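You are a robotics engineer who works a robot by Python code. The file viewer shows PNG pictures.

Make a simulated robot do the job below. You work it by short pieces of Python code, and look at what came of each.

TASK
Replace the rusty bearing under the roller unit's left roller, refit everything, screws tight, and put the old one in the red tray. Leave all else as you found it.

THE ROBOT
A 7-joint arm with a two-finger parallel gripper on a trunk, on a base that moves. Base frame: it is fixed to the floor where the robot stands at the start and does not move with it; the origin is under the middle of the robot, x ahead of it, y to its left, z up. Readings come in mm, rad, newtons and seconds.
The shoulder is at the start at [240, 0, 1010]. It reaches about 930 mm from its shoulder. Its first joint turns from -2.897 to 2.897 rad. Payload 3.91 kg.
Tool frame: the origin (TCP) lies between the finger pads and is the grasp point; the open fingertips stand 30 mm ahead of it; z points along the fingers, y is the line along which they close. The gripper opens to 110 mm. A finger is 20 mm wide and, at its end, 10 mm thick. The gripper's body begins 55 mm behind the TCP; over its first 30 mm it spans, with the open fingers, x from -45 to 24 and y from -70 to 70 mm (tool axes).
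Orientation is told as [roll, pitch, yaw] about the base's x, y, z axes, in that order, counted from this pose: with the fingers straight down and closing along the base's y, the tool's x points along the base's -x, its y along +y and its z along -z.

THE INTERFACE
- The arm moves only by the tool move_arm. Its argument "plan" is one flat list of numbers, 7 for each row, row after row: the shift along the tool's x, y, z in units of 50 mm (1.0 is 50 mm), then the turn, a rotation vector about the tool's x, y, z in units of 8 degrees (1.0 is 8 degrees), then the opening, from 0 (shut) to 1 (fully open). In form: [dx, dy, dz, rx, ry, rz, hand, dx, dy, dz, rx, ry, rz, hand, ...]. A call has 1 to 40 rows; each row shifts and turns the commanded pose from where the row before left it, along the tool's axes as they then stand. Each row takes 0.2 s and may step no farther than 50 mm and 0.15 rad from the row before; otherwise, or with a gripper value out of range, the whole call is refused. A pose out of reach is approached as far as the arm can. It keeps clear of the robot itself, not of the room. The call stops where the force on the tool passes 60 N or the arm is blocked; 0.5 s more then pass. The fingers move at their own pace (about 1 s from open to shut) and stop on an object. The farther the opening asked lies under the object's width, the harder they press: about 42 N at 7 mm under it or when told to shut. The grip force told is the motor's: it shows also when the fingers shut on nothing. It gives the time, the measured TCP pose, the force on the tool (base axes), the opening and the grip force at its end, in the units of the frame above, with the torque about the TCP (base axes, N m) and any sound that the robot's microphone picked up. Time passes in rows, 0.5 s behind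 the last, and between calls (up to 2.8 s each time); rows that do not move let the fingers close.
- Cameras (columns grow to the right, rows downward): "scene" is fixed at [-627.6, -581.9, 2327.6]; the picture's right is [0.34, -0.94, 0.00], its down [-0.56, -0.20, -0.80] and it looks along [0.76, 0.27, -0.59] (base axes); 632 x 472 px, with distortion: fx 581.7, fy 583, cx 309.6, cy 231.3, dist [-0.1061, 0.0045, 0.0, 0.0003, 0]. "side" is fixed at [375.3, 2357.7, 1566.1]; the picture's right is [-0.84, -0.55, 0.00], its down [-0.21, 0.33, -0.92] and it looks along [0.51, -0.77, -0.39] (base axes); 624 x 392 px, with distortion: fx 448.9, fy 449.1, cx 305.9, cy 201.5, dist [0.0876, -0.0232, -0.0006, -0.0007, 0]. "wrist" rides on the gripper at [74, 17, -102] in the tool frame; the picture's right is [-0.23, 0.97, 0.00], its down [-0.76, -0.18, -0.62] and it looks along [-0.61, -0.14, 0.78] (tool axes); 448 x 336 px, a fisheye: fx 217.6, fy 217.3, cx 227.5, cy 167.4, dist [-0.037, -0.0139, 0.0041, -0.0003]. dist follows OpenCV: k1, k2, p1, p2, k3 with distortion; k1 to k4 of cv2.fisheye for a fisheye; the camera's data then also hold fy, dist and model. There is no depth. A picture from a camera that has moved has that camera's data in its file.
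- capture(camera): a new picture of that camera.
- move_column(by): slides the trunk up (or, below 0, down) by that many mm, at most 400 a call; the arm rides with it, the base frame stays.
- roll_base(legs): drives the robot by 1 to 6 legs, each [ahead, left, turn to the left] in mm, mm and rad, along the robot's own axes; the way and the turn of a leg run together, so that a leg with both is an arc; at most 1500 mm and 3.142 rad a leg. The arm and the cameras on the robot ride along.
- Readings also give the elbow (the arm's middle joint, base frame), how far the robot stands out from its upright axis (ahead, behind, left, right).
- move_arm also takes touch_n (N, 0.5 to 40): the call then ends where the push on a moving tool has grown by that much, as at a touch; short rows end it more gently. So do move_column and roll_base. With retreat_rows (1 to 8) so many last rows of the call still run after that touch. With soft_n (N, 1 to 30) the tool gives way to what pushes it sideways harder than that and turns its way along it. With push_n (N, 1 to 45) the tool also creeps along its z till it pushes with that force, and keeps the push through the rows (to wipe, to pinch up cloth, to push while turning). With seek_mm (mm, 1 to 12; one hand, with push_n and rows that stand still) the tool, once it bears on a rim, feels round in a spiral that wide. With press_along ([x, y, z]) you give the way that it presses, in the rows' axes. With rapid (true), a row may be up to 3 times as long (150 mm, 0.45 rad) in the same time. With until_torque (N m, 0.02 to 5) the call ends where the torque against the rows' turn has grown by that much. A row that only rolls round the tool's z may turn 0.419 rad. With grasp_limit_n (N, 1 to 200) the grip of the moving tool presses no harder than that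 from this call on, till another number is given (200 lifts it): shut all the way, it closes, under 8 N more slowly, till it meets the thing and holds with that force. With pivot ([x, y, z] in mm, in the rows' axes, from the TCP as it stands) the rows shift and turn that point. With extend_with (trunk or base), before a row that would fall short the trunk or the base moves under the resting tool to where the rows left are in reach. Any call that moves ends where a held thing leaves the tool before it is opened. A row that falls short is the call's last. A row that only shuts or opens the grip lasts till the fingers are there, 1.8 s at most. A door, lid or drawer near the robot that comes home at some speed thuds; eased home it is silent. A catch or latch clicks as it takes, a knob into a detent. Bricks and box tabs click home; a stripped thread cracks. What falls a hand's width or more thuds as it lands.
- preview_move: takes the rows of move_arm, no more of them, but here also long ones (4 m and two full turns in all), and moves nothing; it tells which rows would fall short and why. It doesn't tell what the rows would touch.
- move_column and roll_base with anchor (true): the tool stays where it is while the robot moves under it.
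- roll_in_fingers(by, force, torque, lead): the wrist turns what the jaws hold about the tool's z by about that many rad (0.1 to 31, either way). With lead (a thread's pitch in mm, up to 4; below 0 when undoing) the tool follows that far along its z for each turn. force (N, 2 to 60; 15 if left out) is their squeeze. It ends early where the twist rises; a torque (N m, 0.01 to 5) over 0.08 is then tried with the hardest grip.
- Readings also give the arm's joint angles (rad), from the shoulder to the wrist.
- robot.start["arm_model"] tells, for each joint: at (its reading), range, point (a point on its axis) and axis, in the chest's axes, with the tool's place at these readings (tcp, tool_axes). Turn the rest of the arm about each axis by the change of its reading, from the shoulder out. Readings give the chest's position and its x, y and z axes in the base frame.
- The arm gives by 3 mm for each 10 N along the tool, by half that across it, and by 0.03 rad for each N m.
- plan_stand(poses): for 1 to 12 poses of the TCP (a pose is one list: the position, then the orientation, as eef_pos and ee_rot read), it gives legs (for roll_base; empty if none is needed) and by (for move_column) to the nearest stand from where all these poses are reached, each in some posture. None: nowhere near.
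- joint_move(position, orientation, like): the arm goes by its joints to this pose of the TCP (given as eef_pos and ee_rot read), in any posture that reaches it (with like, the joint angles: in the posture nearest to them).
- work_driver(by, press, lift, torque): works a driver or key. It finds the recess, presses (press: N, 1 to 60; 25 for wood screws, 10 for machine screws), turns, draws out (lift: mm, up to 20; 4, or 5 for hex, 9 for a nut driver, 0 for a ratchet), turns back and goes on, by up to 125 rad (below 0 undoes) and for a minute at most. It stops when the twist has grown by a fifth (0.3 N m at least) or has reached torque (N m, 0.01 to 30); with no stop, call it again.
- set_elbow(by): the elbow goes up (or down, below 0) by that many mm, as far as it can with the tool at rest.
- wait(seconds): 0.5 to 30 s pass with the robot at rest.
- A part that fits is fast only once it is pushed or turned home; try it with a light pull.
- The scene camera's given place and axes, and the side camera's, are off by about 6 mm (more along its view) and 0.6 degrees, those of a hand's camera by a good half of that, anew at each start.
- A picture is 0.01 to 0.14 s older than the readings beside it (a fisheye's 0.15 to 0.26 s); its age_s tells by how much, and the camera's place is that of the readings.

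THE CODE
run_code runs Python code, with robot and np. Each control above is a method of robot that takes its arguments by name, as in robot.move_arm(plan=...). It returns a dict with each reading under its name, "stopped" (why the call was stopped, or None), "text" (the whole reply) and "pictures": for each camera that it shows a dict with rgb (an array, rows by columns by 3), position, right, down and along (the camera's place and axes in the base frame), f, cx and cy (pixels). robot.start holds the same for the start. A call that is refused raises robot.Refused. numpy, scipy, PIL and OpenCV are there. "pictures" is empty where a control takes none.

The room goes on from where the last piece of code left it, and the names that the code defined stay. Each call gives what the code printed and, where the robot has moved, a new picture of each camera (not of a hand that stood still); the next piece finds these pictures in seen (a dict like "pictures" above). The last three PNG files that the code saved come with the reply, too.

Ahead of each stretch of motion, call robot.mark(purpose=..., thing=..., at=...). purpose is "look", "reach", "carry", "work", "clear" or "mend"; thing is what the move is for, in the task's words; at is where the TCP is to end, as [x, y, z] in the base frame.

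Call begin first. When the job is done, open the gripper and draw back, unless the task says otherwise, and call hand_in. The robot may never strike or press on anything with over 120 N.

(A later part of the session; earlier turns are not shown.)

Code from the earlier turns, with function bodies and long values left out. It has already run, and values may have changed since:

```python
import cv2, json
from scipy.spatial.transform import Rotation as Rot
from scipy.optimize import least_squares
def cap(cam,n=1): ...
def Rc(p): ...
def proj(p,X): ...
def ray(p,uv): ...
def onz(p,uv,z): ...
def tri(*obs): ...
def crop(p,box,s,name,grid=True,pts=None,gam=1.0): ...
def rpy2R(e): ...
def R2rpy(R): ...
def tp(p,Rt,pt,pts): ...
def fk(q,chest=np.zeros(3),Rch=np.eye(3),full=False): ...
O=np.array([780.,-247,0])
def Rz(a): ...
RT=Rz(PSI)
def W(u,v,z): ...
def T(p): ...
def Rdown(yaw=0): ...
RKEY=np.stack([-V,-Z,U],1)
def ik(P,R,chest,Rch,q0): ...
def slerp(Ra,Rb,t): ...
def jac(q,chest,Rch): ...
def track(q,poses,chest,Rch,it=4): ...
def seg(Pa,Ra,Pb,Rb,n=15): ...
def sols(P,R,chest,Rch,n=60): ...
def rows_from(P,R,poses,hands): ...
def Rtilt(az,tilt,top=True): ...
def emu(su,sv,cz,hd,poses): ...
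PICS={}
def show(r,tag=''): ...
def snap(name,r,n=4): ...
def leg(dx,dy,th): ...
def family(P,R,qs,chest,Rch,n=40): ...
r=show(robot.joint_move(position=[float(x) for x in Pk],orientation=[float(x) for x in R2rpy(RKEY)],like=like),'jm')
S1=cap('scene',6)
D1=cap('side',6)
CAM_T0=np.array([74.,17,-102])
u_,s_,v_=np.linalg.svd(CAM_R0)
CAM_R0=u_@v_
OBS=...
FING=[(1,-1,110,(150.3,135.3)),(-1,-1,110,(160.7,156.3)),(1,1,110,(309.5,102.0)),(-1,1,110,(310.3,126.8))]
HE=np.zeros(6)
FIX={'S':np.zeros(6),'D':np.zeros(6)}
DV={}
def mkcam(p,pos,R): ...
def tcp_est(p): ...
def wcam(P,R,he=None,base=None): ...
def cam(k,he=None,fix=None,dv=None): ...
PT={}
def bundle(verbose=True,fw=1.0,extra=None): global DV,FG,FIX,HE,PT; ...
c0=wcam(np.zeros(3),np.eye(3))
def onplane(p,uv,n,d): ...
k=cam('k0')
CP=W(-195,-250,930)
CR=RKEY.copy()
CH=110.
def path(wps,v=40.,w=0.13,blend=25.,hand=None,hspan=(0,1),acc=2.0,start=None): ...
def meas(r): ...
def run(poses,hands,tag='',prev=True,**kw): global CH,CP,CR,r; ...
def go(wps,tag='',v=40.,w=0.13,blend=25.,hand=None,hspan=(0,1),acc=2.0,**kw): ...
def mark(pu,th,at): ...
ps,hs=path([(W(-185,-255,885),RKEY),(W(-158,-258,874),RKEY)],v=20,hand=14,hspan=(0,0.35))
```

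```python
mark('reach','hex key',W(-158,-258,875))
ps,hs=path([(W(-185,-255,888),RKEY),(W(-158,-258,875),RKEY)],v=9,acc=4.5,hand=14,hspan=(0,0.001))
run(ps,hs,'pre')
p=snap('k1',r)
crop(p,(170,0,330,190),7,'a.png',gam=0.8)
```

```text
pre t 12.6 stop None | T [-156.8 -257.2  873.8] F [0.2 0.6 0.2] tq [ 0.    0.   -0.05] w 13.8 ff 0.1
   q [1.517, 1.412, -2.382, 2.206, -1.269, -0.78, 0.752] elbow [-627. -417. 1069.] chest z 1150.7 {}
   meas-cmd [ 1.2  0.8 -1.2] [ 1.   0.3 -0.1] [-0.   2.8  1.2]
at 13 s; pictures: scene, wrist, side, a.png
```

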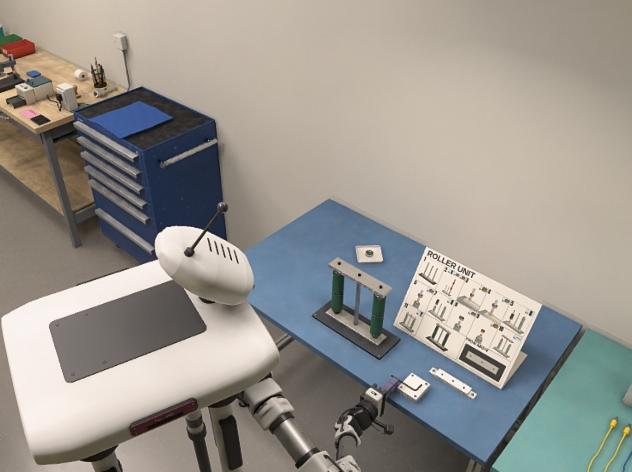

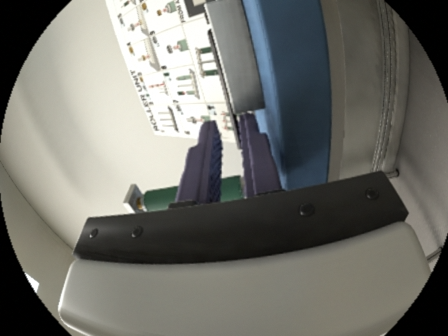

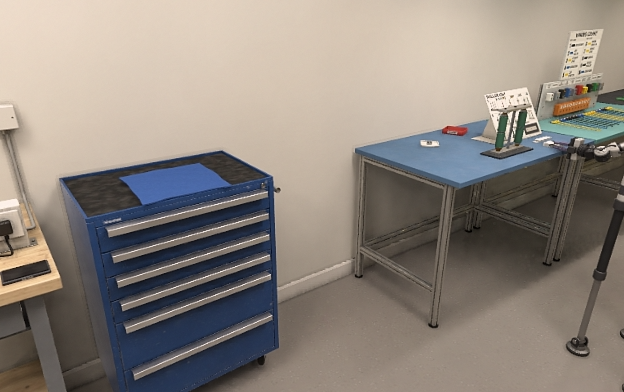

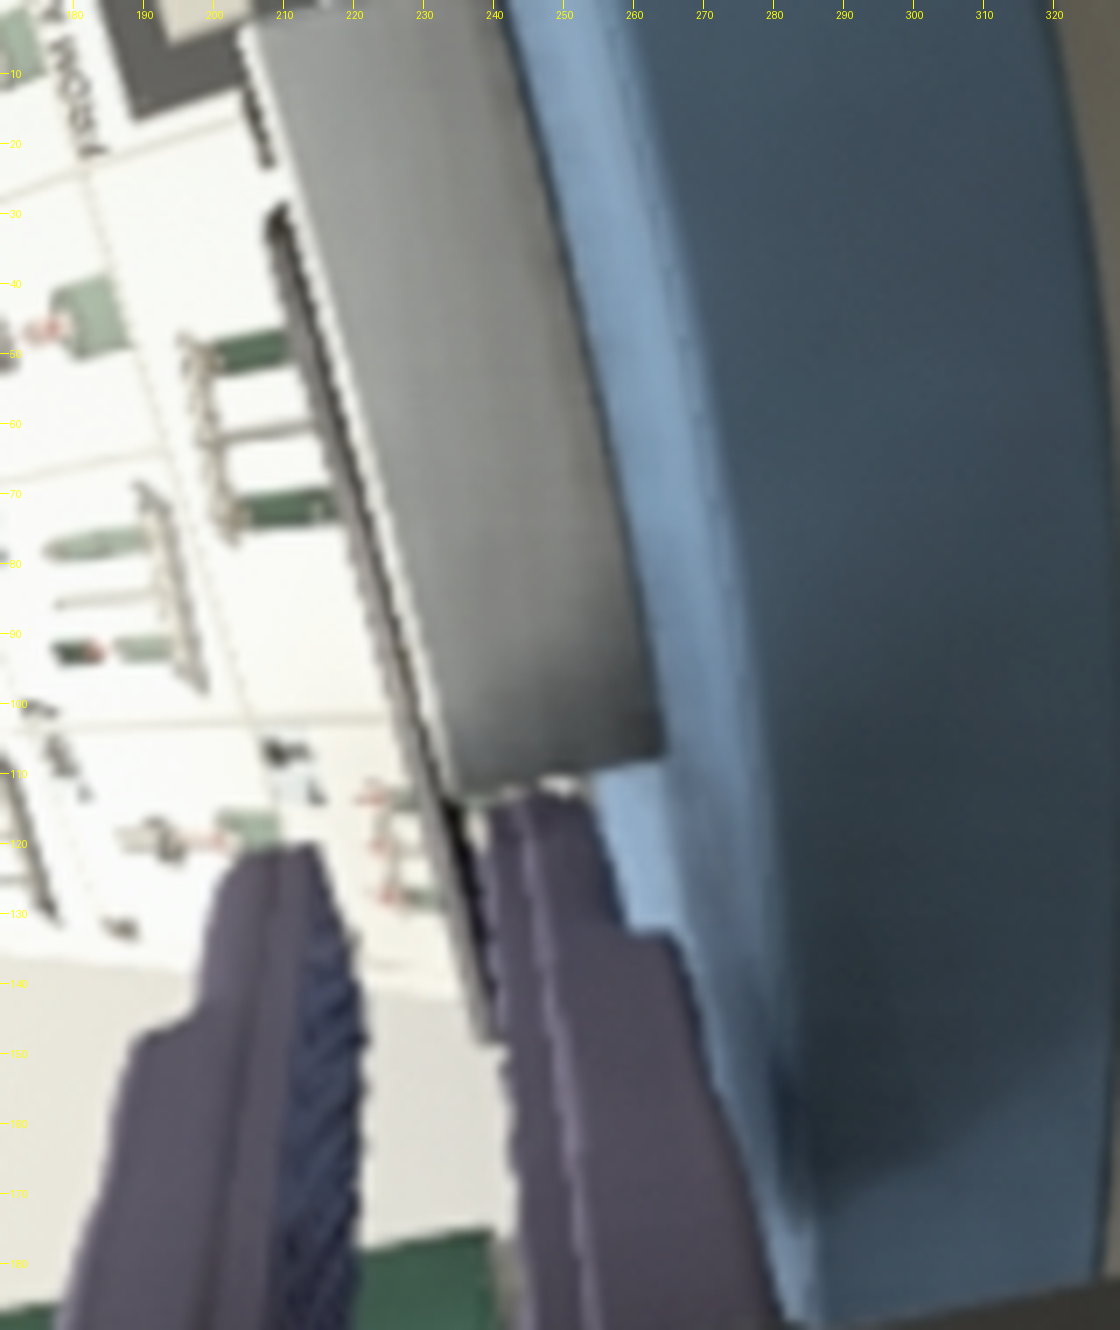

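```python
OBS['blkT']['k1']=(234.8,113.6);OBS['blkB']['k1']=(264.8,107.3);OBS['keytip']['k1']=(239.7,148.6);OBS['shTL']['k1']=(156.5,136.2)
crop(p,(115,120,175,215),10,'a.png')
FING+=[(1,-1,13.8,(214.3,120.0)),(1,1,13.8,(239.0,114.6))]
del OBS['shTL']['k1']
bundle(False)
for n in('keytip','blkT','blkB','keyend','bFL'): print(n,T(PT[n]),{v:(proj(cam(v),PT[n])[0]-uv).round(1) for v,uv in OBS[n].items()})
print(T(tcp_est(p)+DV['k1'][:3]))
c0=wcam(np.zeros(3),np.eye(3))
for a in FING: print(a,onplane(c0,a[3],[1,0,0],a[0]*(10+FG[0])))
```

```text
HE [-4.62 -2.18  0.93] [ 2.33  1.52 -1.49] sd [0.47 0.3  0.97] [2.38 1.74 1.69] FG [-0.4   1.43 -1.02] cost 24.9 91
keytip [-114.9  -232.05  871.79] {'S': array([-0. , -0.2]), 'w0': array([-0.2,  0.4]), 'w1': array([-0.3, -0.1]), 'w2': array([-0.1, -0.2]), 'k0': array([-0.2,  0.3]), 'D': array([-0.,  0.]), 'k1': array([ 0.2, -0.2])}
blkT [-139.13 -273.51  867.72] {'k0': array([0.4, 0.1]), 'w2': array([-0.3,  0.9]), 'w1': array([0. , 0.7]), 'S': array([-0.2, -0. ]), 'k1': array([-0.1,  0.1])}
blkB [-139.34 -273.92  849.37] {'k0': array([-0. , -0.3]), 'w1': array([ 0.4, -0.2]), 'w2': array([ 0.1, -0.6]), 'k1': array([-0.1,  0.1])}
keyend [ -80.51 -325.25  872.11] {'S': array([0. , 0.2]), 'w2': array([ 0.1, -0.2]), 'k0': array([-0.1, -0. ]), 'w0': array([0. , 0.2])}
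bFL [-130.38 -282.09  869.72] {'S': array([0.1, 0.1]), 'w0': array([-0. , -0.1]), 'w1': array([ 0.1, -0.1]), 'w2': array([0. , 0.1]), 'k0': array([-0.,  0.])}
[-157.34 -257.95  874.23]
(1, -1, 110, (150.3, 135.3)) [  9.6  -56.77  29.47]
(-1, -1, 110, (160.7, 156.3)) [ -9.6  -56.29  29.03]
(1, 1, 110, (309.5, 102.0)) [ 9.6  56.77 29.3 ]
(-1, 1, 110, (310.3, 126.8)) [-9.6  56.33 29.02]
(1, -1, 13.8, (214.3, 120.0)) [ 9.6  -8.33 28.36]
(1, 1, 13.8, (239.0, 114.6)) [ 9.6   8.32 28.6 ]
at 13 s; pictures: a.png
```

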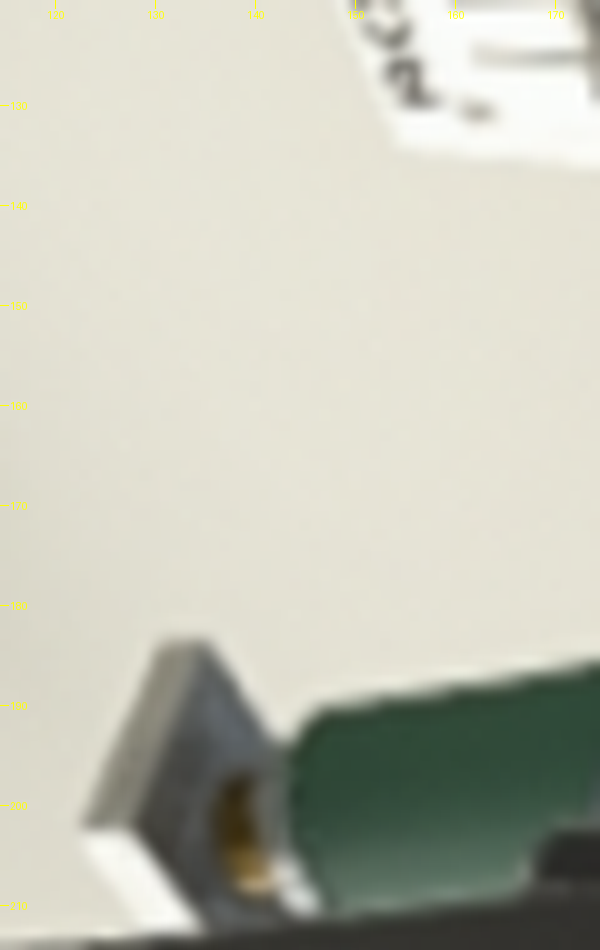

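```python
KG=W(-135,-258.5,872.4)
mark('reach','hex key',KG)
ps,hs=path([(W(-147,-258.5,873.0),RKEY),(W(-135,-258.5,872.8),RKEY)],v=5,hand=10.5,hspan=(0,0.001))
run(ps,hs,'in',touch_n=6)
if r['stopped'] is None:
    run([(KG,RKEY)]*4,[0]*4,'grip')
p=snap('k2',r)
crop(p,(170,0,330,190),6,'a.png',gam=0.8)
```

```text
in t 14.3 stop None | T [-134.4 -259.9  872.2] F [-0.   0.1  0.3] tq [-0.02  0.    0.02] w 10.3 ff 0.0
   q [1.459, 1.398, -2.349, 2.164, -1.222, -0.782, 0.742] elbow [-603. -422. 1065.] chest z 1150.6 {}
   meas-cmd [ 0.6 -1.4 -0.6] [-0.2  0.3  0.7] [-0.   2.8  1.2]
grip t 15.6 stop None | T [-134.4 -259.8  871.7] F [ 0.2 -0.7  2.2] tq [-0.07 -0.04  0.02] w 3.5 ff 42.6
   q [1.459, 1.395, -2.351, 2.161, -1.227, -0.782, 0.742] elbow [-604. -418. 1062.] chest z 1150.6 {}
   meas-cmd [ 0.6 -1.3 -0.7] [-0.4  0.5 -0.2] [-1.   1.8  1.2]
at 16 s; pictures: scene, wrist, side, a.png
```

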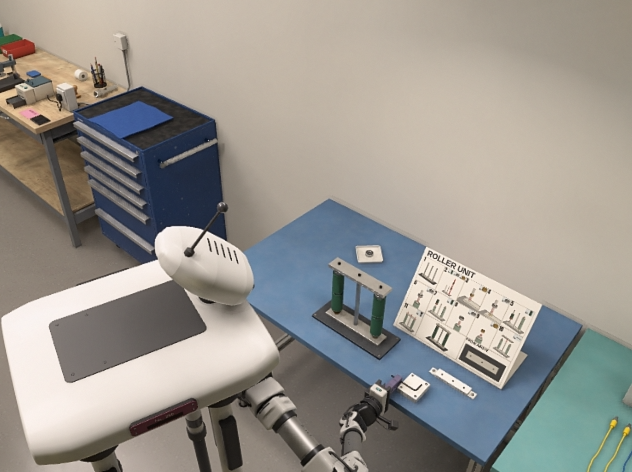

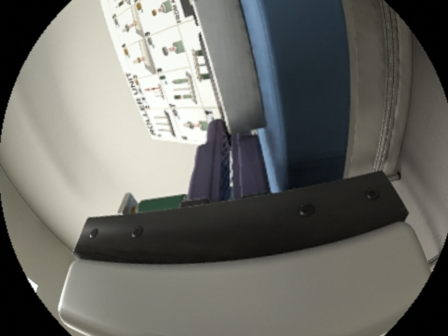

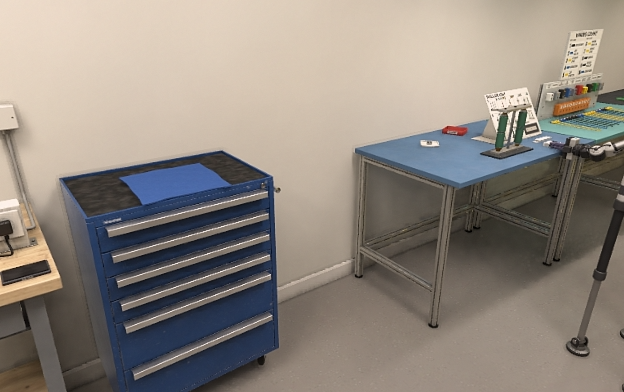

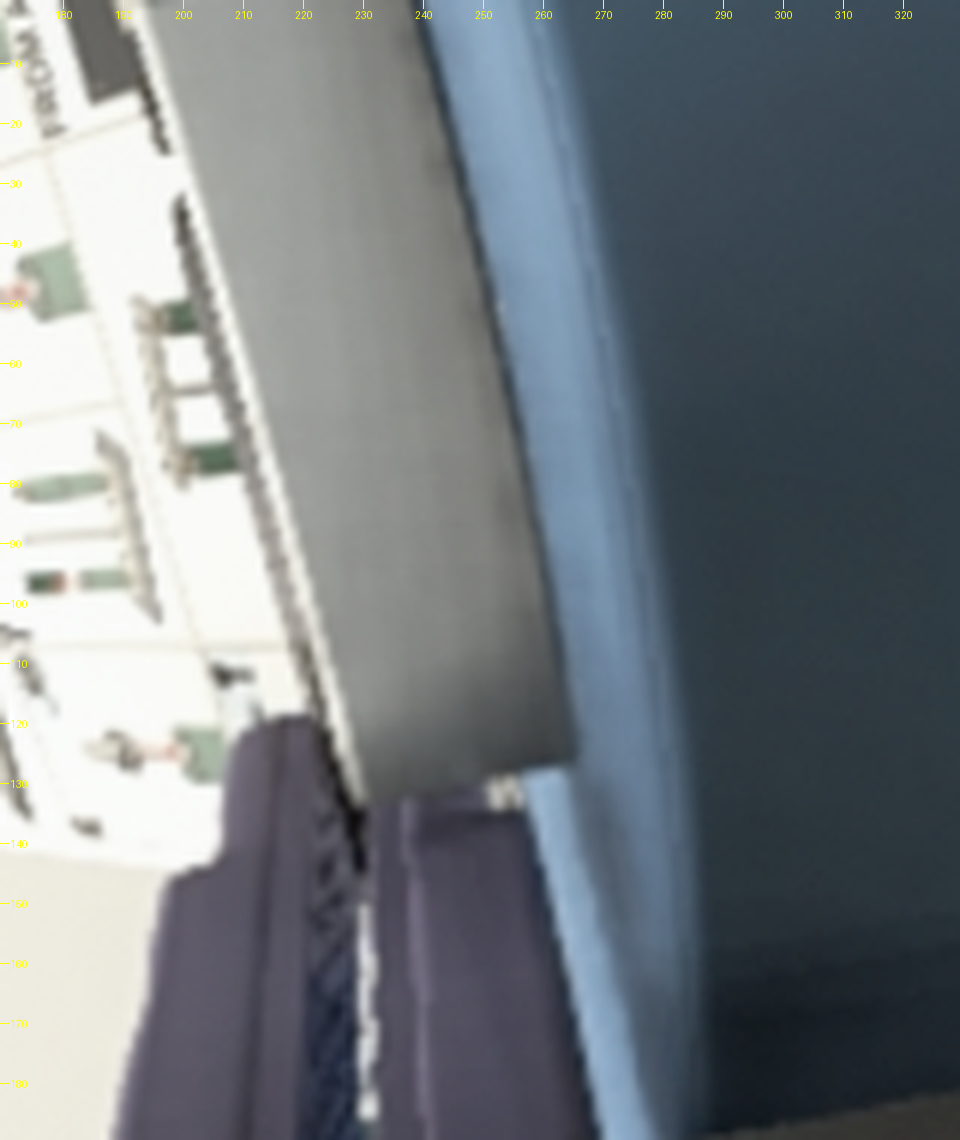

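```python
KEYPOSE=(CP.copy(),CR.copy())
tgt=W(-14,-95,1195)
mark('carry','hex key',W(-14,-27,1165))
go([(W(-137,-258,900),RKEY),(W(-125,-250,1030),slerp(RKEY,Rdown(1.57),0.35)),(W(-50,-200,1190),slerp(RKEY,Rdown(1.57),0.85)),(tgt,Rdown(1.57))],'carry',v=35,blend=50,acc=3)
p=snap('s0',r)
crop(p,(100,0,350,200),5,'a.png',gam=0.8)
```

```text
Traceback (most recent call last):
  File "code25", line 5, in <module>
    go([(W(-137,-258,900),RKEY),(W(-125,-250,1030),slerp(RKEY,Rdown(1.57),0.35)),(W(-50,-200,1190),slerp(RKEY,Rdown(1.57),0.85)),(tgt,Rdown(1.57))],'carry',v=35,blend=50,acc=3)
    ~~^^^^^^^^^^^^^^^^^^^^^^^^^^^^^^^^^^^^^^^^^^^^^^^^^^^^^^^^^^^^^^^^^^^^^^^^^^^^^^^^^^^^^^^^^^^^^^^^^^^^^^^^^^^^^^^^^^^^^^^^^^^^^^^^^^^^^^^^^^^^^^^^^^^^^^^^^^^^^^^^^^^^^^^^^^
  File "code21", line 50, in go
    poses,hands=path(wps,v,w,blend,hand,hspan,acc);return run(poses,hands,tag,**kw)
                                                          ~~~^^^^^^^^^^^^^^^^^^^^^^
  File "code21", line 41, in run
    if 'fall short' in t and not t.lower().startswith('no'): raise RuntimeError(t)
                                                             ^^^^^^^^^^^^^^^^^^^^^
RuntimeError: would fall short: row 7 (row 7: the arm would meet the robot's body; short by 6.0 mm and 0.035 rad; another posture of the arm reaches the last pose; with extend_with the robot looks for a place from which the rows are in reach)
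at 16 s; pictures: scene, wrist, side
```

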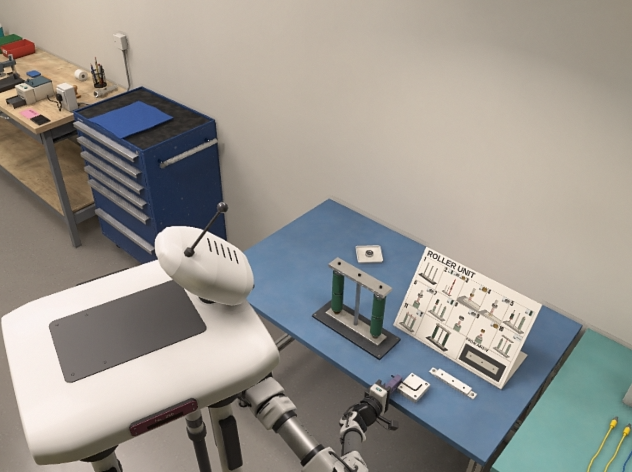

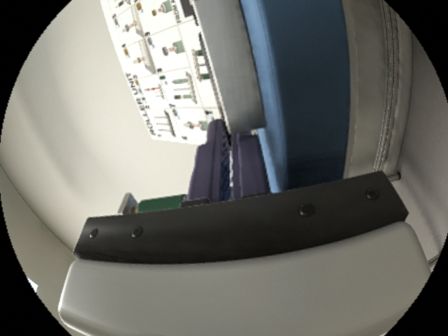

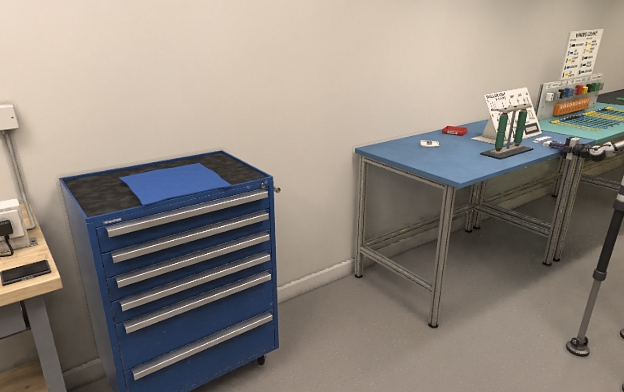

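```python
def pv(wps,**k):
    ps,hs=path(wps,**k);return robot.preview_move(plan=rows_from(CP,CR,ps,[h/110 for h in hs]))['text'][:230],len(ps)
RD=Rdown(1.57)
cands={'a':[(W(-136,-258,900),RKEY),(W(-70,-255,970),slerp(RKEY,RD,0.3)),(W(-20,-230,1170),slerp(RKEY,RD,0.9)),(tgt,RD)],
'b':[(W(-136,-258,900),RKEY),(W(-90,-255,950),slerp(RKEY,RD,0.45)),(W(-20,-230,1180),RD),(tgt,RD)],
'c':[(W(-136,-258,900),RKEY),(W(-40,-255,1000),slerp(RKEY,RD,0.2)),(W(-20,-230,1180),slerp(RKEY,RD,0.9)),(tgt,RD)]}
for k,wp in cands.items(): print(k,pv(wp,v=35,blend=50,acc=3))
```

```text
a ('every row is in reach', 18)
b ('every row is in reach', 20)
c ('every row is in reach', 20)
at 16 s; pictures: scene, wrist, side
```

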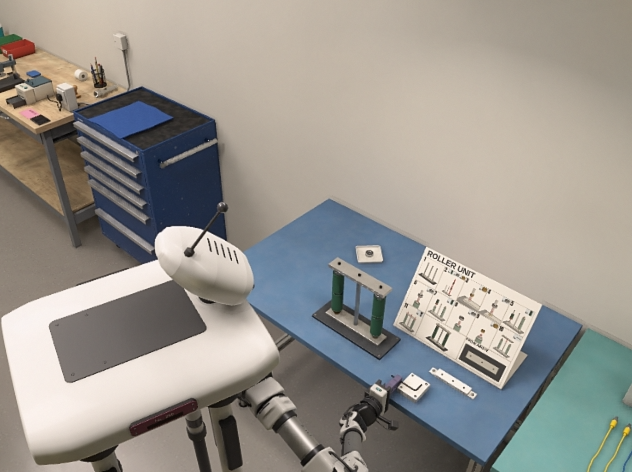

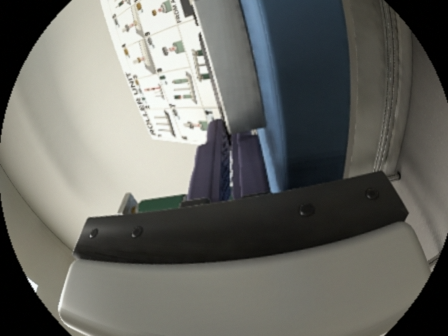

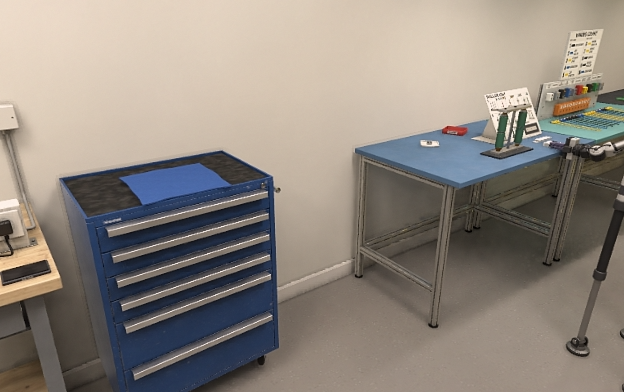

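```python
go([(W(-136,-258,935),slerp(RKEY,RD,0.03)),(W(-65,-255,1000),slerp(RKEY,RD,0.35)),(W(-20,-230,1175),slerp(RKEY,RD,0.9)),(tgt,RD)],'carry',v=35,blend=45,acc=3)
p=snap('s0',r)
crop(p,(100,0,350,200),5,'a.png',gam=0.8)
```

```text
Traceback (most recent call last):
  File "code27", line 2, in <module>
    go([(W(-136,-258,935),slerp(RKEY,RD,0.03)),(W(-65,-255,1000),slerp(RKEY,RD,0.35)),(W(-20,-230,1175),slerp(RKEY,RD,0.9)),(tgt,RD)],'carry',v=35,blend=45,acc=3)
    ~~^^^^^^^^^^^^^^^^^^^^^^^^^^^^^^^^^^^^^^^^^^^^^^^^^^^^^^^^^^^^^^^^^^^^^^^^^^^^^^^^^^^^^^^^^^^^^^^^^^^^^^^^^^^^^^^^^^^^^^^^^^^^^^^^^^^^^^^^^^^^^^^^^^^^^^^^^^^^
  File "code21", line 50, in go
    poses,hands=path(wps,v,w,blend,hand,hspan,acc);return run(poses,hands,tag,**kw)
                                                          ~~~^^^^^^^^^^^^^^^^^^^^^^
  File "code21", line 41, in run
    if 'fall short' in t and not t.lower().startswith('no'): raise RuntimeError(t)
                                                             ^^^^^^^^^^^^^^^^^^^^^
RuntimeError: would fall short: row 9 (row 9: the arm would meet the robot's body; short by 16.0 mm and 0.07 rad; another posture of the arm reaches the last pose; with extend_with the robot looks for a place from which the rows are in reach)
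at 16 s; pictures: scene, wrist, side
```

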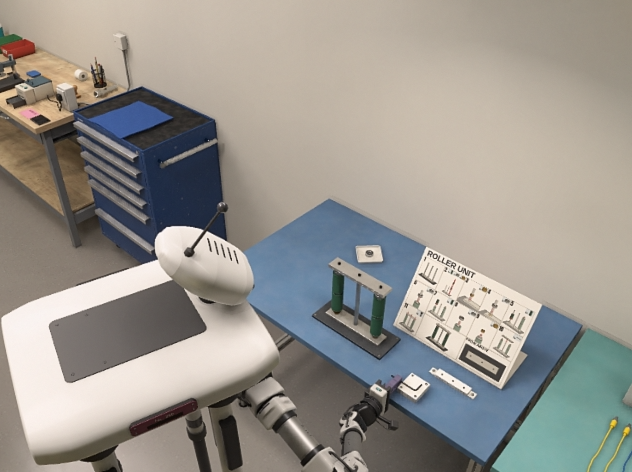

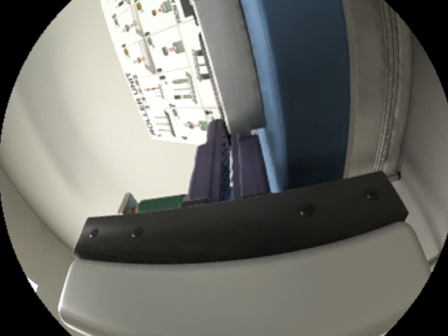

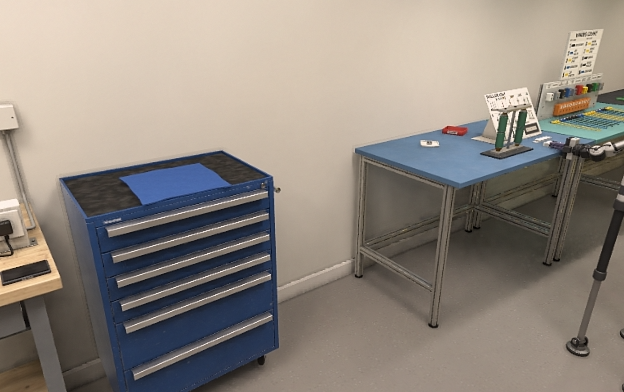

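```python
def boxpts(x0,x1,y0,y1,z0,z1,st=9):
    g=np.array(np.meshgrid(*[np.linspace(a,b,max(2,int((b-a)/st)+1)) for a,b in((x0,x1),(y0,y1),(z0,z1))],indexing='ij')).reshape(3,-1).T
    m=np.any(np.isclose(g,[x0,y0,z0])|np.isclose(g,[x1,y1,z1]),axis=1);return g[m]
BODY=np.r_[boxpts(-45,24,-70,70,-85,-55),boxpts(-48,48,-55,55,-230,-85,14),boxpts(50,100,-10,45,-130,-88)]
def handpts(h,fing=True):
    if not fing: return BODY
    return np.r_[BODY,boxpts(-10,10,h/2,h/2+10,0,30,6),boxpts(-10,10,-h/2-10,-h/2,0,30,6),boxpts(-10,10,h/2,h/2+15,-55,0,7),boxpts(-10,10,-h/2-15,-h/2,-55,0,7)]
def sbox(X,lo_,hi_):
    d=np.maximum(np.array(lo_)-X,X-np.array(hi_));return np.linalg.norm(np.maximum(d,0),axis=1)+np.minimum(d.max(1),0)
def scyl(X,u,v,rad,z0,z1):
    d=np.stack([np.hypot(X[:,0]-u,X[:,1]-v)-rad,np.maximum(z0-X[:,2],X[:,2]-z1)],1);return np.linalg.norm(np.maximum(d,0),axis=1)+np.minimum(d.max(1),0)
def ssheet(X):
    a=np.array([106,850.]);b=np.array([236,1117.]);q=X[:,[0,2]]-a;t=np.clip(q@(b-a)/((b-a)@(b-a)),0,1)
    d=np.linalg.norm(q-t[:,None]*(b-a),axis=1);dv=np.maximum(0,np.maximum(X[:,1]+98,-530-X[:,1]));return np.hypot(d,dv)
OB={'table':lambda X:sbox(X,(-180,-610,820),(530,600,850)),'block':lambda X:sbox(X,(-140,-343,850),(-60,-273,868)),'holder':lambda X:sbox(X,(-8,-470,850),(18,-307,862)),
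 'unit':lambda X:sbox(X,(-40,-124,850),(12,108,1091)),'sheet':ssheet}
def clear(poses,hands,extra=None,fing=True):
    out={}
    for i,((P,R),h) in enumerate(zip(poses,hands)):
        X=handpts(h,fing)
        if extra is not None: X=np.r_[X,extra]
        X=(X@R.T+P-O)@RT
        for k,f in OB.items():
            d=f(X).min()
            if k not in out or d<out[k][0]: out[k]=(round(float(d),1),i)
    return {k:v for k,v in out.items() if v[0]<80}
def pv(wps,extra=None,**k):
    ps,hs=path(wps,**k);return robot.preview_move(plan=rows_from(CP,CR,ps,[h/110 for h in hs]))['text'][:160],len(ps),clear(ps,hs,extra)
KX=np.array([[66.5,0,55],[66.5,0,20]])
cands={'a':[(W(-137,-258,922),slerp(RKEY,RD,0.04)),(W(-40,-255,965),slerp(RKEY,RD,0.3)),(W(-10,-235,1170),slerp(RKEY,RD,0.92)),(tgt,RD)],
'b':[(W(-137,-258,922),slerp(RKEY,RD,0.04)),(W(-50,-255,950),slerp(RKEY,RD,0.5)),(W(-15,-235,1175),RD),(tgt,RD)],
'c':[(W(-137,-258,922),slerp(RKEY,RD,0.04)),(W(-30,-255,990),slerp(RKEY,RD,0.2)),(W(-10,-235,1175),slerp(RKEY,RD,0.9)),(tgt,RD)]}
for k,wp in cands.items(): print(k,pv(wp,KX,v=35,blend=40,acc=3))
```

```text
a ('every row is in reach', 19, {'table': (10.5, 0), 'block': (4.6, 0), 'holder': (72.1, 4), 'unit': (61.7, 18)})
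b ('every row is in reach', 20, {'table': (10.5, 0), 'block': (4.6, 0), 'holder': (54.9, 6), 'unit': (61.7, 19)})
c ('every row is in reach', 20, {'table': (10.4, 2), 'block': (4.6, 0), 'holder': (73.9, 0), 'unit': (61.7, 19)})
at 16 s; pictures: scene, wrist, side
```

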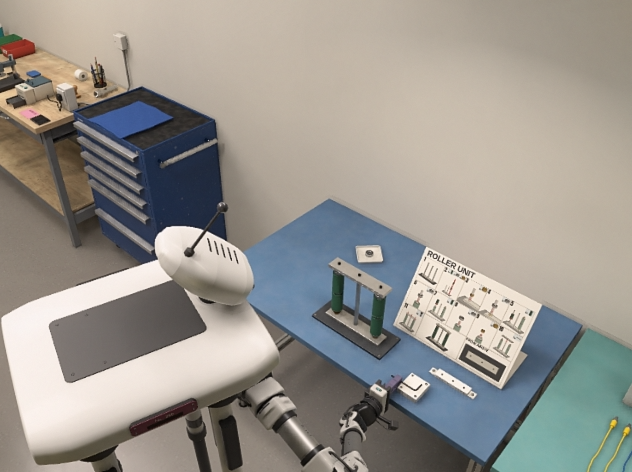

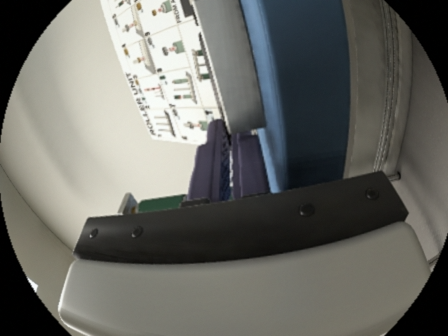

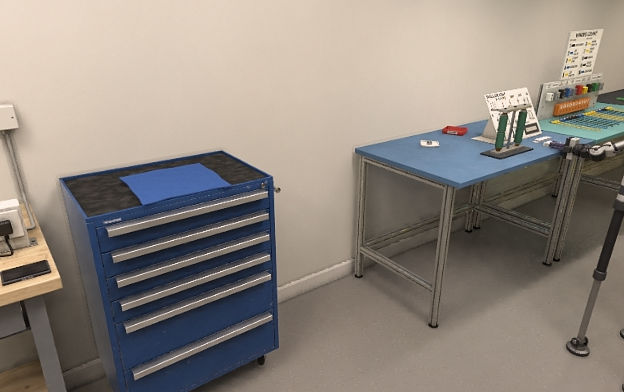

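```python
go(cands['a'],'carry',v=35,blend=40,acc=3)
p=snap('s0',r)
crop(p,(100,0,350,200),5,'a.png',gam=0.8)
```

```text
carry t 20.4 stop None | T [ -13.3  -94.4 1196.1] F [0.  0.  1.2] tq [0.01 0.01 0.01] w 3.5 ff 42.1
   q [0.504, 2.019, -1.422, 1.386, 1.995, -1.78, -0.922] elbow [-311. -281. 1308.] chest z 1150.2 {}
   meas-cmd [0.7 0.6 1.1] [-1.   1.8  1. ] [ 1. -2. -0.]
at 20 s; pictures: scene, wrist, side, a.png
```

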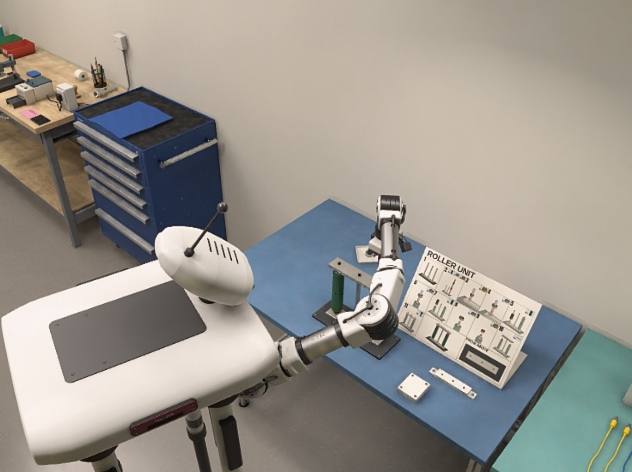

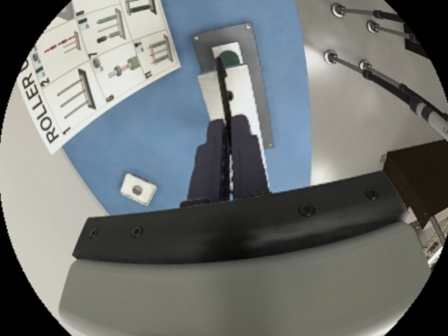

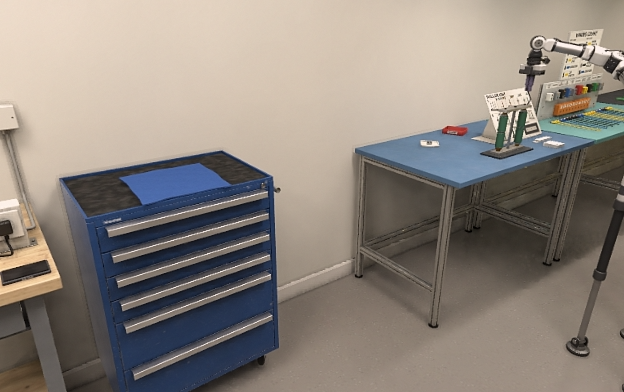

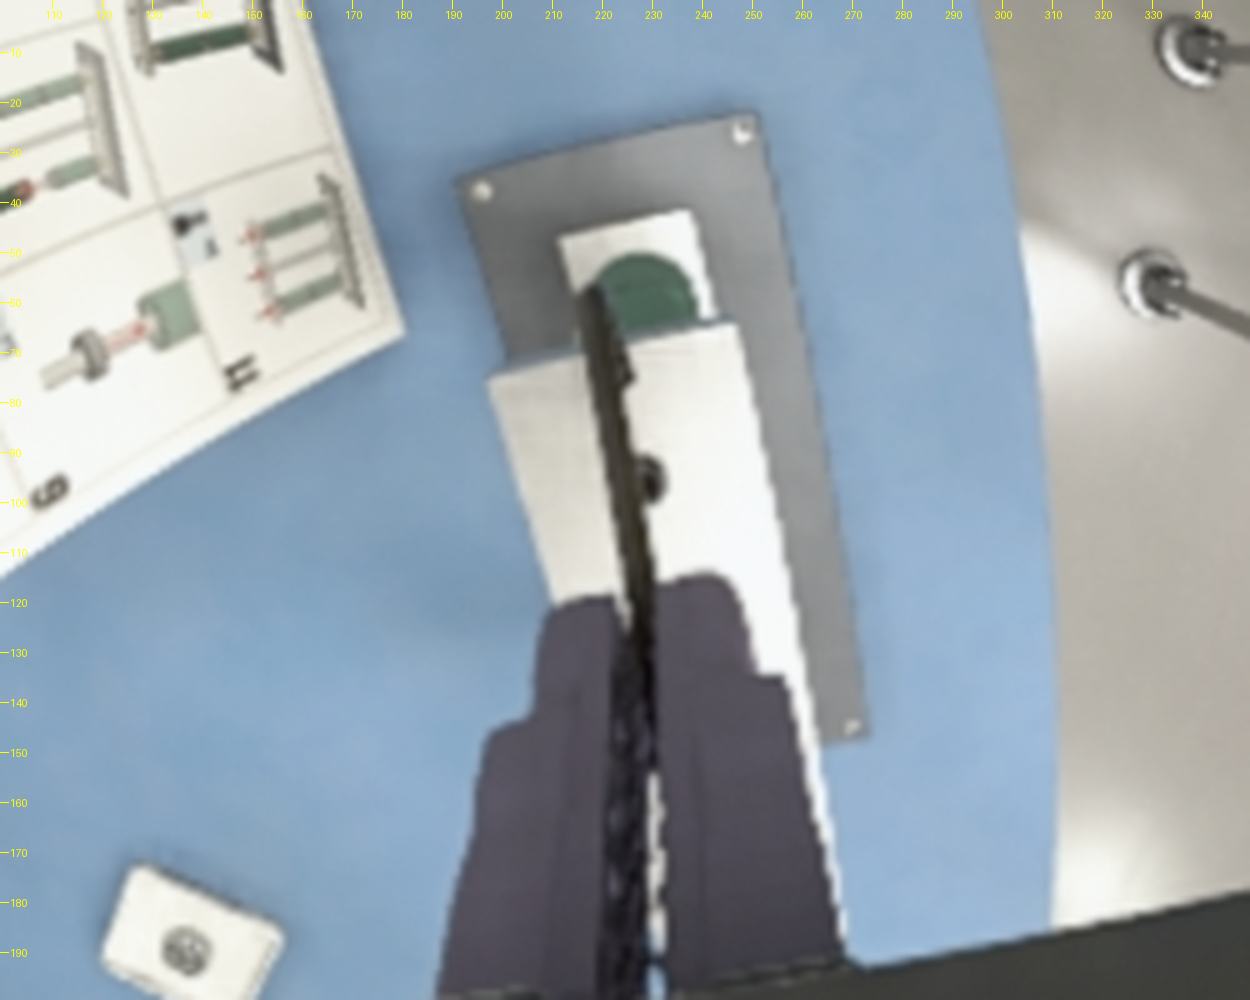

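```python
c0=wcam(np.zeros(3),np.eye(3))
pts=[[x,0,20] for x in range(10,62,5)]+[[66.5,0,z] for z in(25,35,45,54.5)]
print(proj(c0,pts))
crop(p,(190,40,260,130),13,'a.png',gam=0.55,pts=proj(c0,pts))
S2=cap('scene',6);D2=cap('side',8)
crop(D2,(505,45,565,115),14,'b.png')
crop(S2,(360,190,420,280),12,'c.png')
```

```text
[[226.38 122.49]
 [224.47 115.47]
 [222.49 108.25]
 [220.44 100.83]
 [218.34  93.25]
 [216.18  85.51]
 [213.97  77.63]
 [211.72  69.64]
 [209.43  61.58]
 [207.11  53.46]
 [204.76  45.31]
 [202.7   34.29]
 [204.49  33.46]
 [206.04  32.75]
 [207.34  32.16]]
at 20 s; pictures: a.png, b.png, c.png
```

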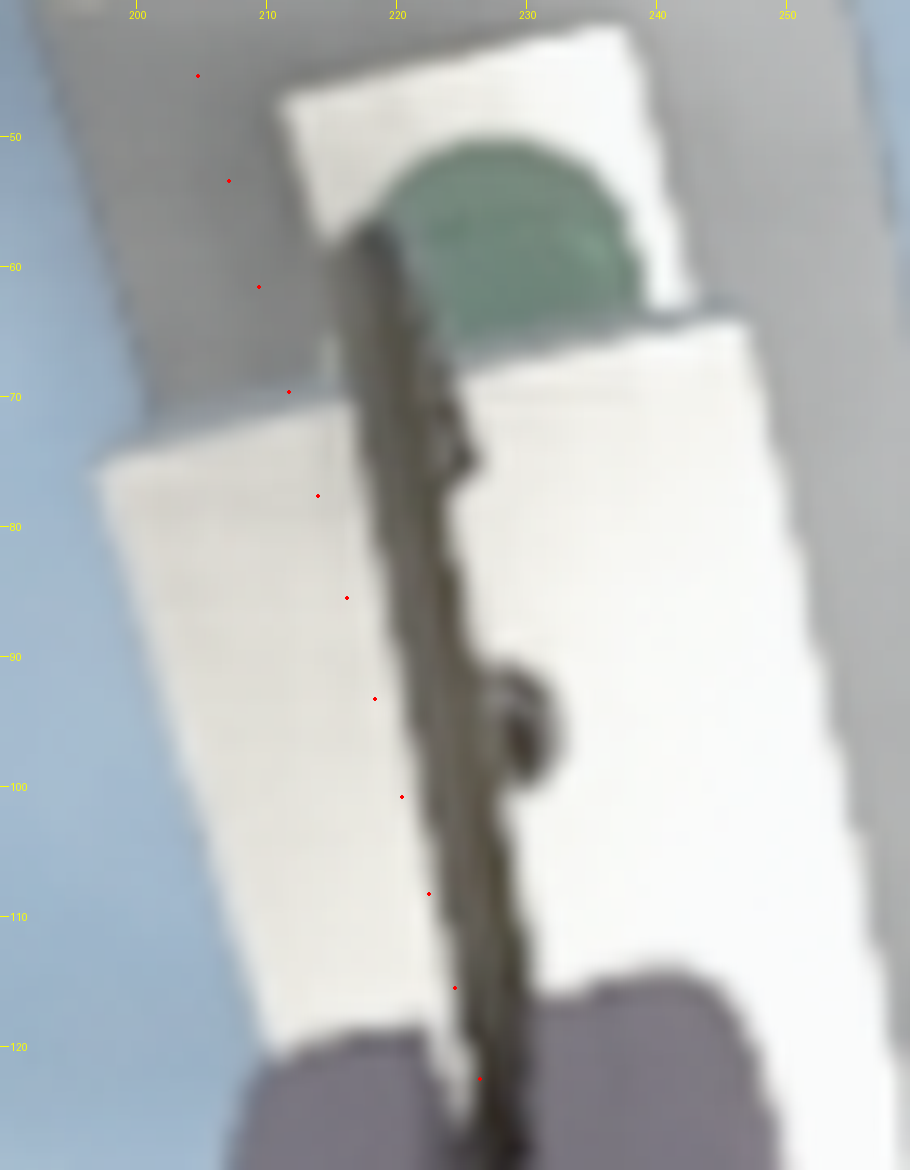

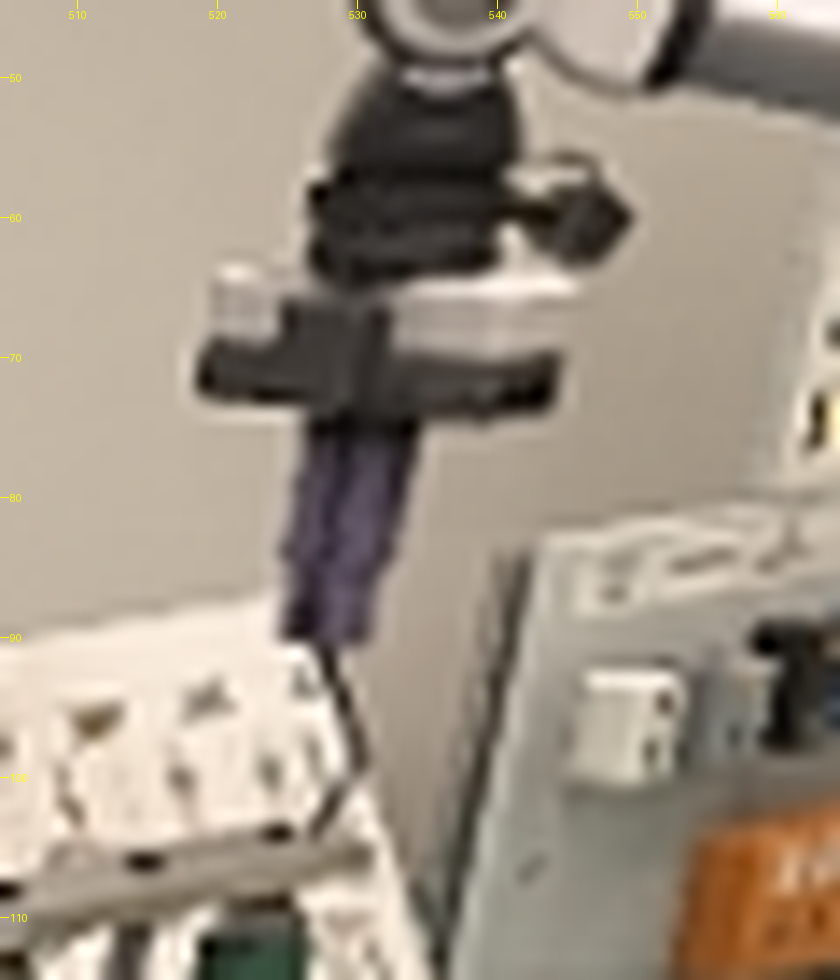

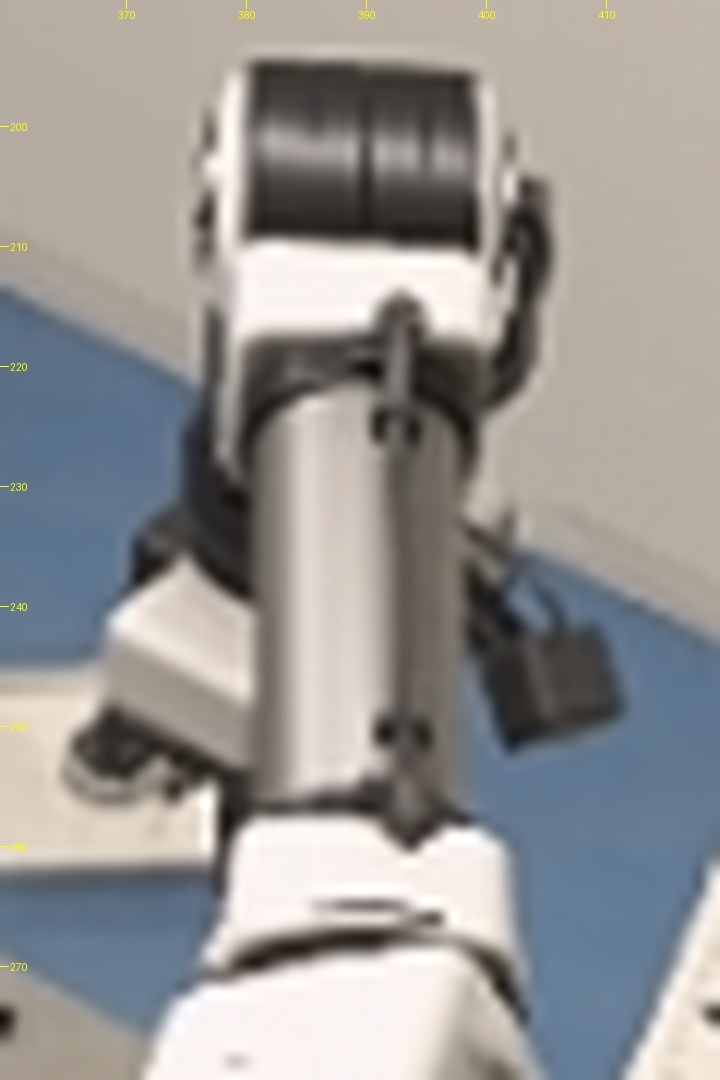

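```python
PICS['D2']=D2;PICS['S2']=S2
Pt=tcp_est(p);Rr=p['Rt']
def totool(X): return Rr.T@(X-Pt)
for n,a,b in[('tip',(224,75.5),(526.7,104)),('bend',(218,58),(530.2,98.8))]:
    X,e=tri((cam('s0'),np.array(a)),(cam('D2'),np.array(b)));print(n,totool(X),e)
r=show(robot.wait(seconds=1.0),'wait')
p2=snap('s0b',r)
crop(p2,(190,40,260,130),10,'a.png',gam=0.55)
```

```text
tip [ 20.5    0.57 101.5 ] [array([ 0.8, -0.7]), array([-0.2, -0. ])]
bend [42.65  1.4  76.74] [array([ 0.9, -0.8]), array([-0.2, -0. ])]
wait t 21.4 stop None | T [ -13.3  -94.5 1196.1] F [0.4 1.1 2.4] tq [-0.04 -0.05 -0.03] w 3.5 ff 42.2
   q [0.504, 2.019, -1.422, 1.388, 1.993, -1.78, -0.92] elbow [-311. -281. 1308.] chest z 1150.2 {}
at 21 s; pictures: scene, wrist, side, a.png
```

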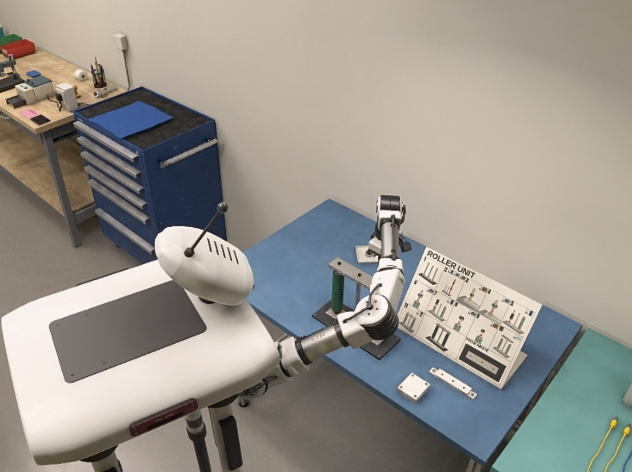

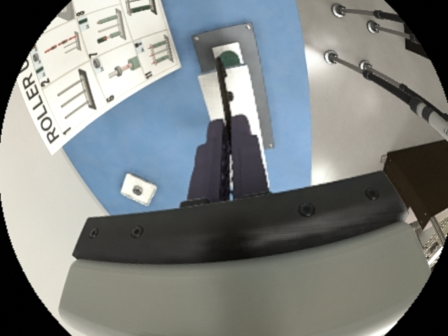

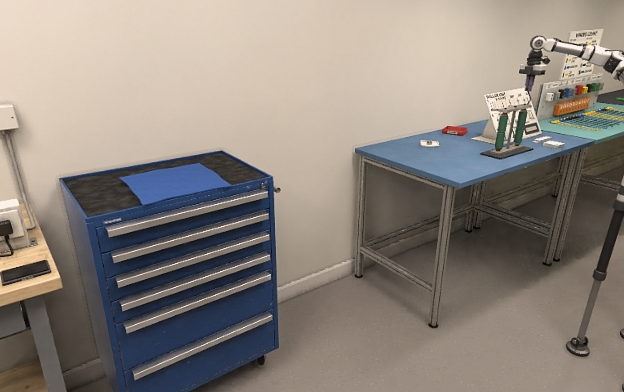

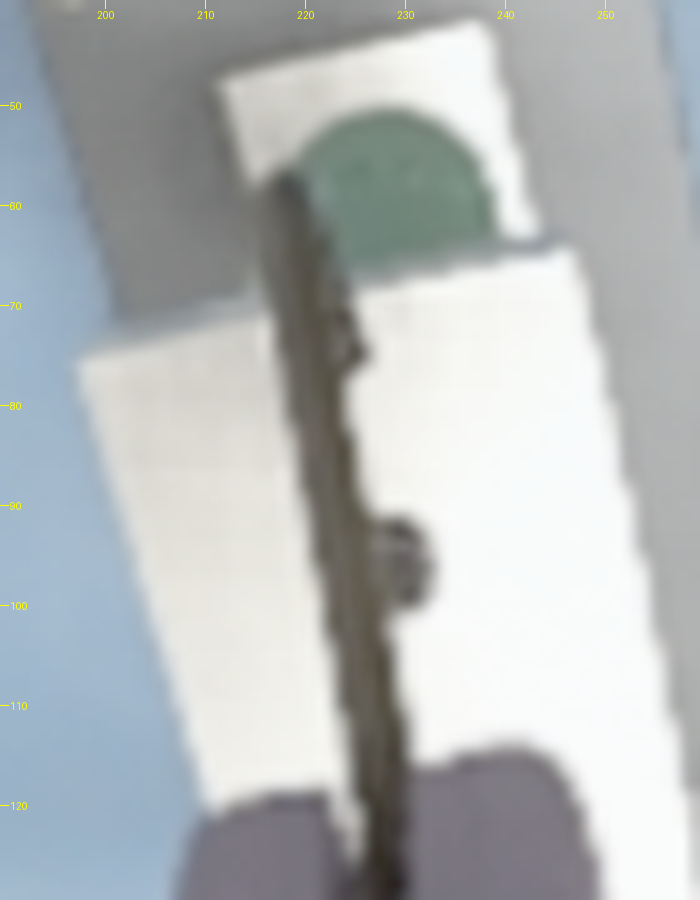

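```python
OBS['boltFR']['s0']=(247.9,26);OBS['boltBR']['s0']=(195.7,37.6);OBS['boltFL']['s0']=(269.9,144.6);OBS['bpFR']['s0']=(237.8,41.2)
OBS['tpBR']['s0']=(196.5,75.6);OBS['tpFR']={'s0':(246.9,64.2),'S':(382.5,296),'k0':(152.5,179.5),'k1':(122.5,202.2)};OBS['tpBR']['k1']=(130.7,183.3)
OBS['newb']['s0']=(136.8,189.6);OBS['shTL']['k1']=(154.3,134.6);OBS['shTL']['s0']=(52.5,153)
OBS['sR']['s0']=(228.6,96)
bundle()
crop(PICS['s0'],(20,120,90,180),10,'a.png')
D3=cap('side',12);PICS['D3']=D3
crop(D3,(515,80,540,112),30,'b.png')
crop(PICS['s0b'],(200,105,255,205),10,'c.png',gam=0.45)
```

```text
HE [-4.31 -2.19  1.33] [4.27 0.76 0.12] sd [0.41 0.26 0.76] [1.6  1.3  1.56] FG [-0.38  1.45 -0.68] cost 33.3 116
boltFR [ -64.6 -149.4  860.5] [0.8 0.6 0.7] {'S': 0.3, 'w0': 0.4, 'w1': 0.3, 'w2': 0.7, 'k0': 0.3, 's0': 0.1}
boltBR [  38.4 -149.1  859.4] [1.1 0.9 2. ] {'S': 0.2, 'w2': 0.1, 's0': 0.2}
boltFL [-63.1 133.3 860. ] [1.2 1.1 2. ] {'S': 0.1, 'w2': 0.2, 's0': 0.1}
keytip [-114.3 -231.8  871.8] [0.8 0.5 0.4] {'S': 0.1, 'w0': 0.3, 'w1': 0.3, 'w2': 0.2, 'k0': 0.4, 'D': 0.1, 'k1': 0.3}
bFL [-129.6 -282.   869.8] [1.  0.6 0.5] {'S': 0.1, 'w0': 0.1, 'w1': 0.1, 'w2': 0.1, 'k0': 0.0}
bFR [-129.2 -333.8  869.8] [1.1 1.3 1.3] {'S': 0.0, 'w0': 0.0, 'w1': 0.1, 'w2': 0.1}
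bBL [ -67.5 -281.9  870. ] [1.2 0.7 0.6] {'S': 0.2, 'w0': 0.2, 'w2': 0.2, 'k0': 0.0}
bBR [ -67.3 -334.2  869.7] [1.3 0.9 0.7] {'S': 0.1, 'w2': 0.1, 'k0': 0.1}
blkT [-138.5 -273.4  867.8] [0.9 0.5 0.4] {'k0': 0.4, 'w2': 0.9, 'w1': 0.6, 'S': 0.2, 'k1': 0.1}
blkB [-138.7 -273.8  849.4] [1.  0.5 0.5] {'k0': 0.2, 'w1': 0.4, 'w2': 0.6, 'k1': 0.2}
keyend [ -79.6 -325.1  872.3] [1.2 0.8 0.6] {'S': 0.2, 'w2': 0.2, 'k0': 0.1, 'w0': 0.2}
bpFR [ -38.6 -122.6  868.4] [0.8 0.6 0.8] {'S': 0.2, 'w2': 0.7, 'k0': 0.5, 'w0': 0.6, 's0': 0.1}
h1 [   5.  -348.4  860.9] [1.5 1.4 1.7] {'S': 0.3, 'w2': 0.3, 'w0': 0.1}
h2 [   6.3 -388.6  861.4] [1.8 1.5 2.1] {'S': 0.1, 'w2': 0.1}
h3 [   6.6 -428.6  860.8] [1.8 1.5 2.1] {'S': 0.2, 'w2': 0.2}
hb1 [   6.7 -316.9  855. ] [1.5 1.4 1.7] {'S': 0.1, 'w2': 0.2, 'w0': 0.2}
hb2 [   6.1 -461.3  853.8] [1.8 1.5 2.1] {'S': 0.1, 'w2': 0.1}
shTL [ 232.5 -100.6 1115. ] [1.3 0.8 0.9] {'k0': 0.1, 'S': 0.6, 'D': 0.3, 'k1': 0.3, 's0': 0.2}
tpBR [  12.2 -119.8 1090.7] [0.6 0.5 0.8] {'S': 0.4, 'k0': 0.3, 's0': 0.1, 'k1': 0.3}
sL [ -13.2   76.5 1096.7] [1.9 1.6 1.9] {'S': 0.0, 'D': 0.0}
sM [ -13.2   -7.9 1096.5] [1.9 1.5 1.9] {'S': 0.0, 'D': 0.0}
sR [ -13.1  -93.  1096.4] [0.7 0.8 1.7] {'S': 0.0, 'D': 0.1, 's0': 0.0}
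newb [339.4 198.2 863.3] [2.3 1.6 2.2] {'S': 0.2, 'D': 0.0, 's0': 0.2}
tpFR [ -36.9 -120.  1090.6] [0.6 0.5 0.9] {'s0': 0.3, 'S': 0.4, 'k0': 0.1, 'k1': 0.7}
at 21 s; pictures: a.png, b.png, c.png
```

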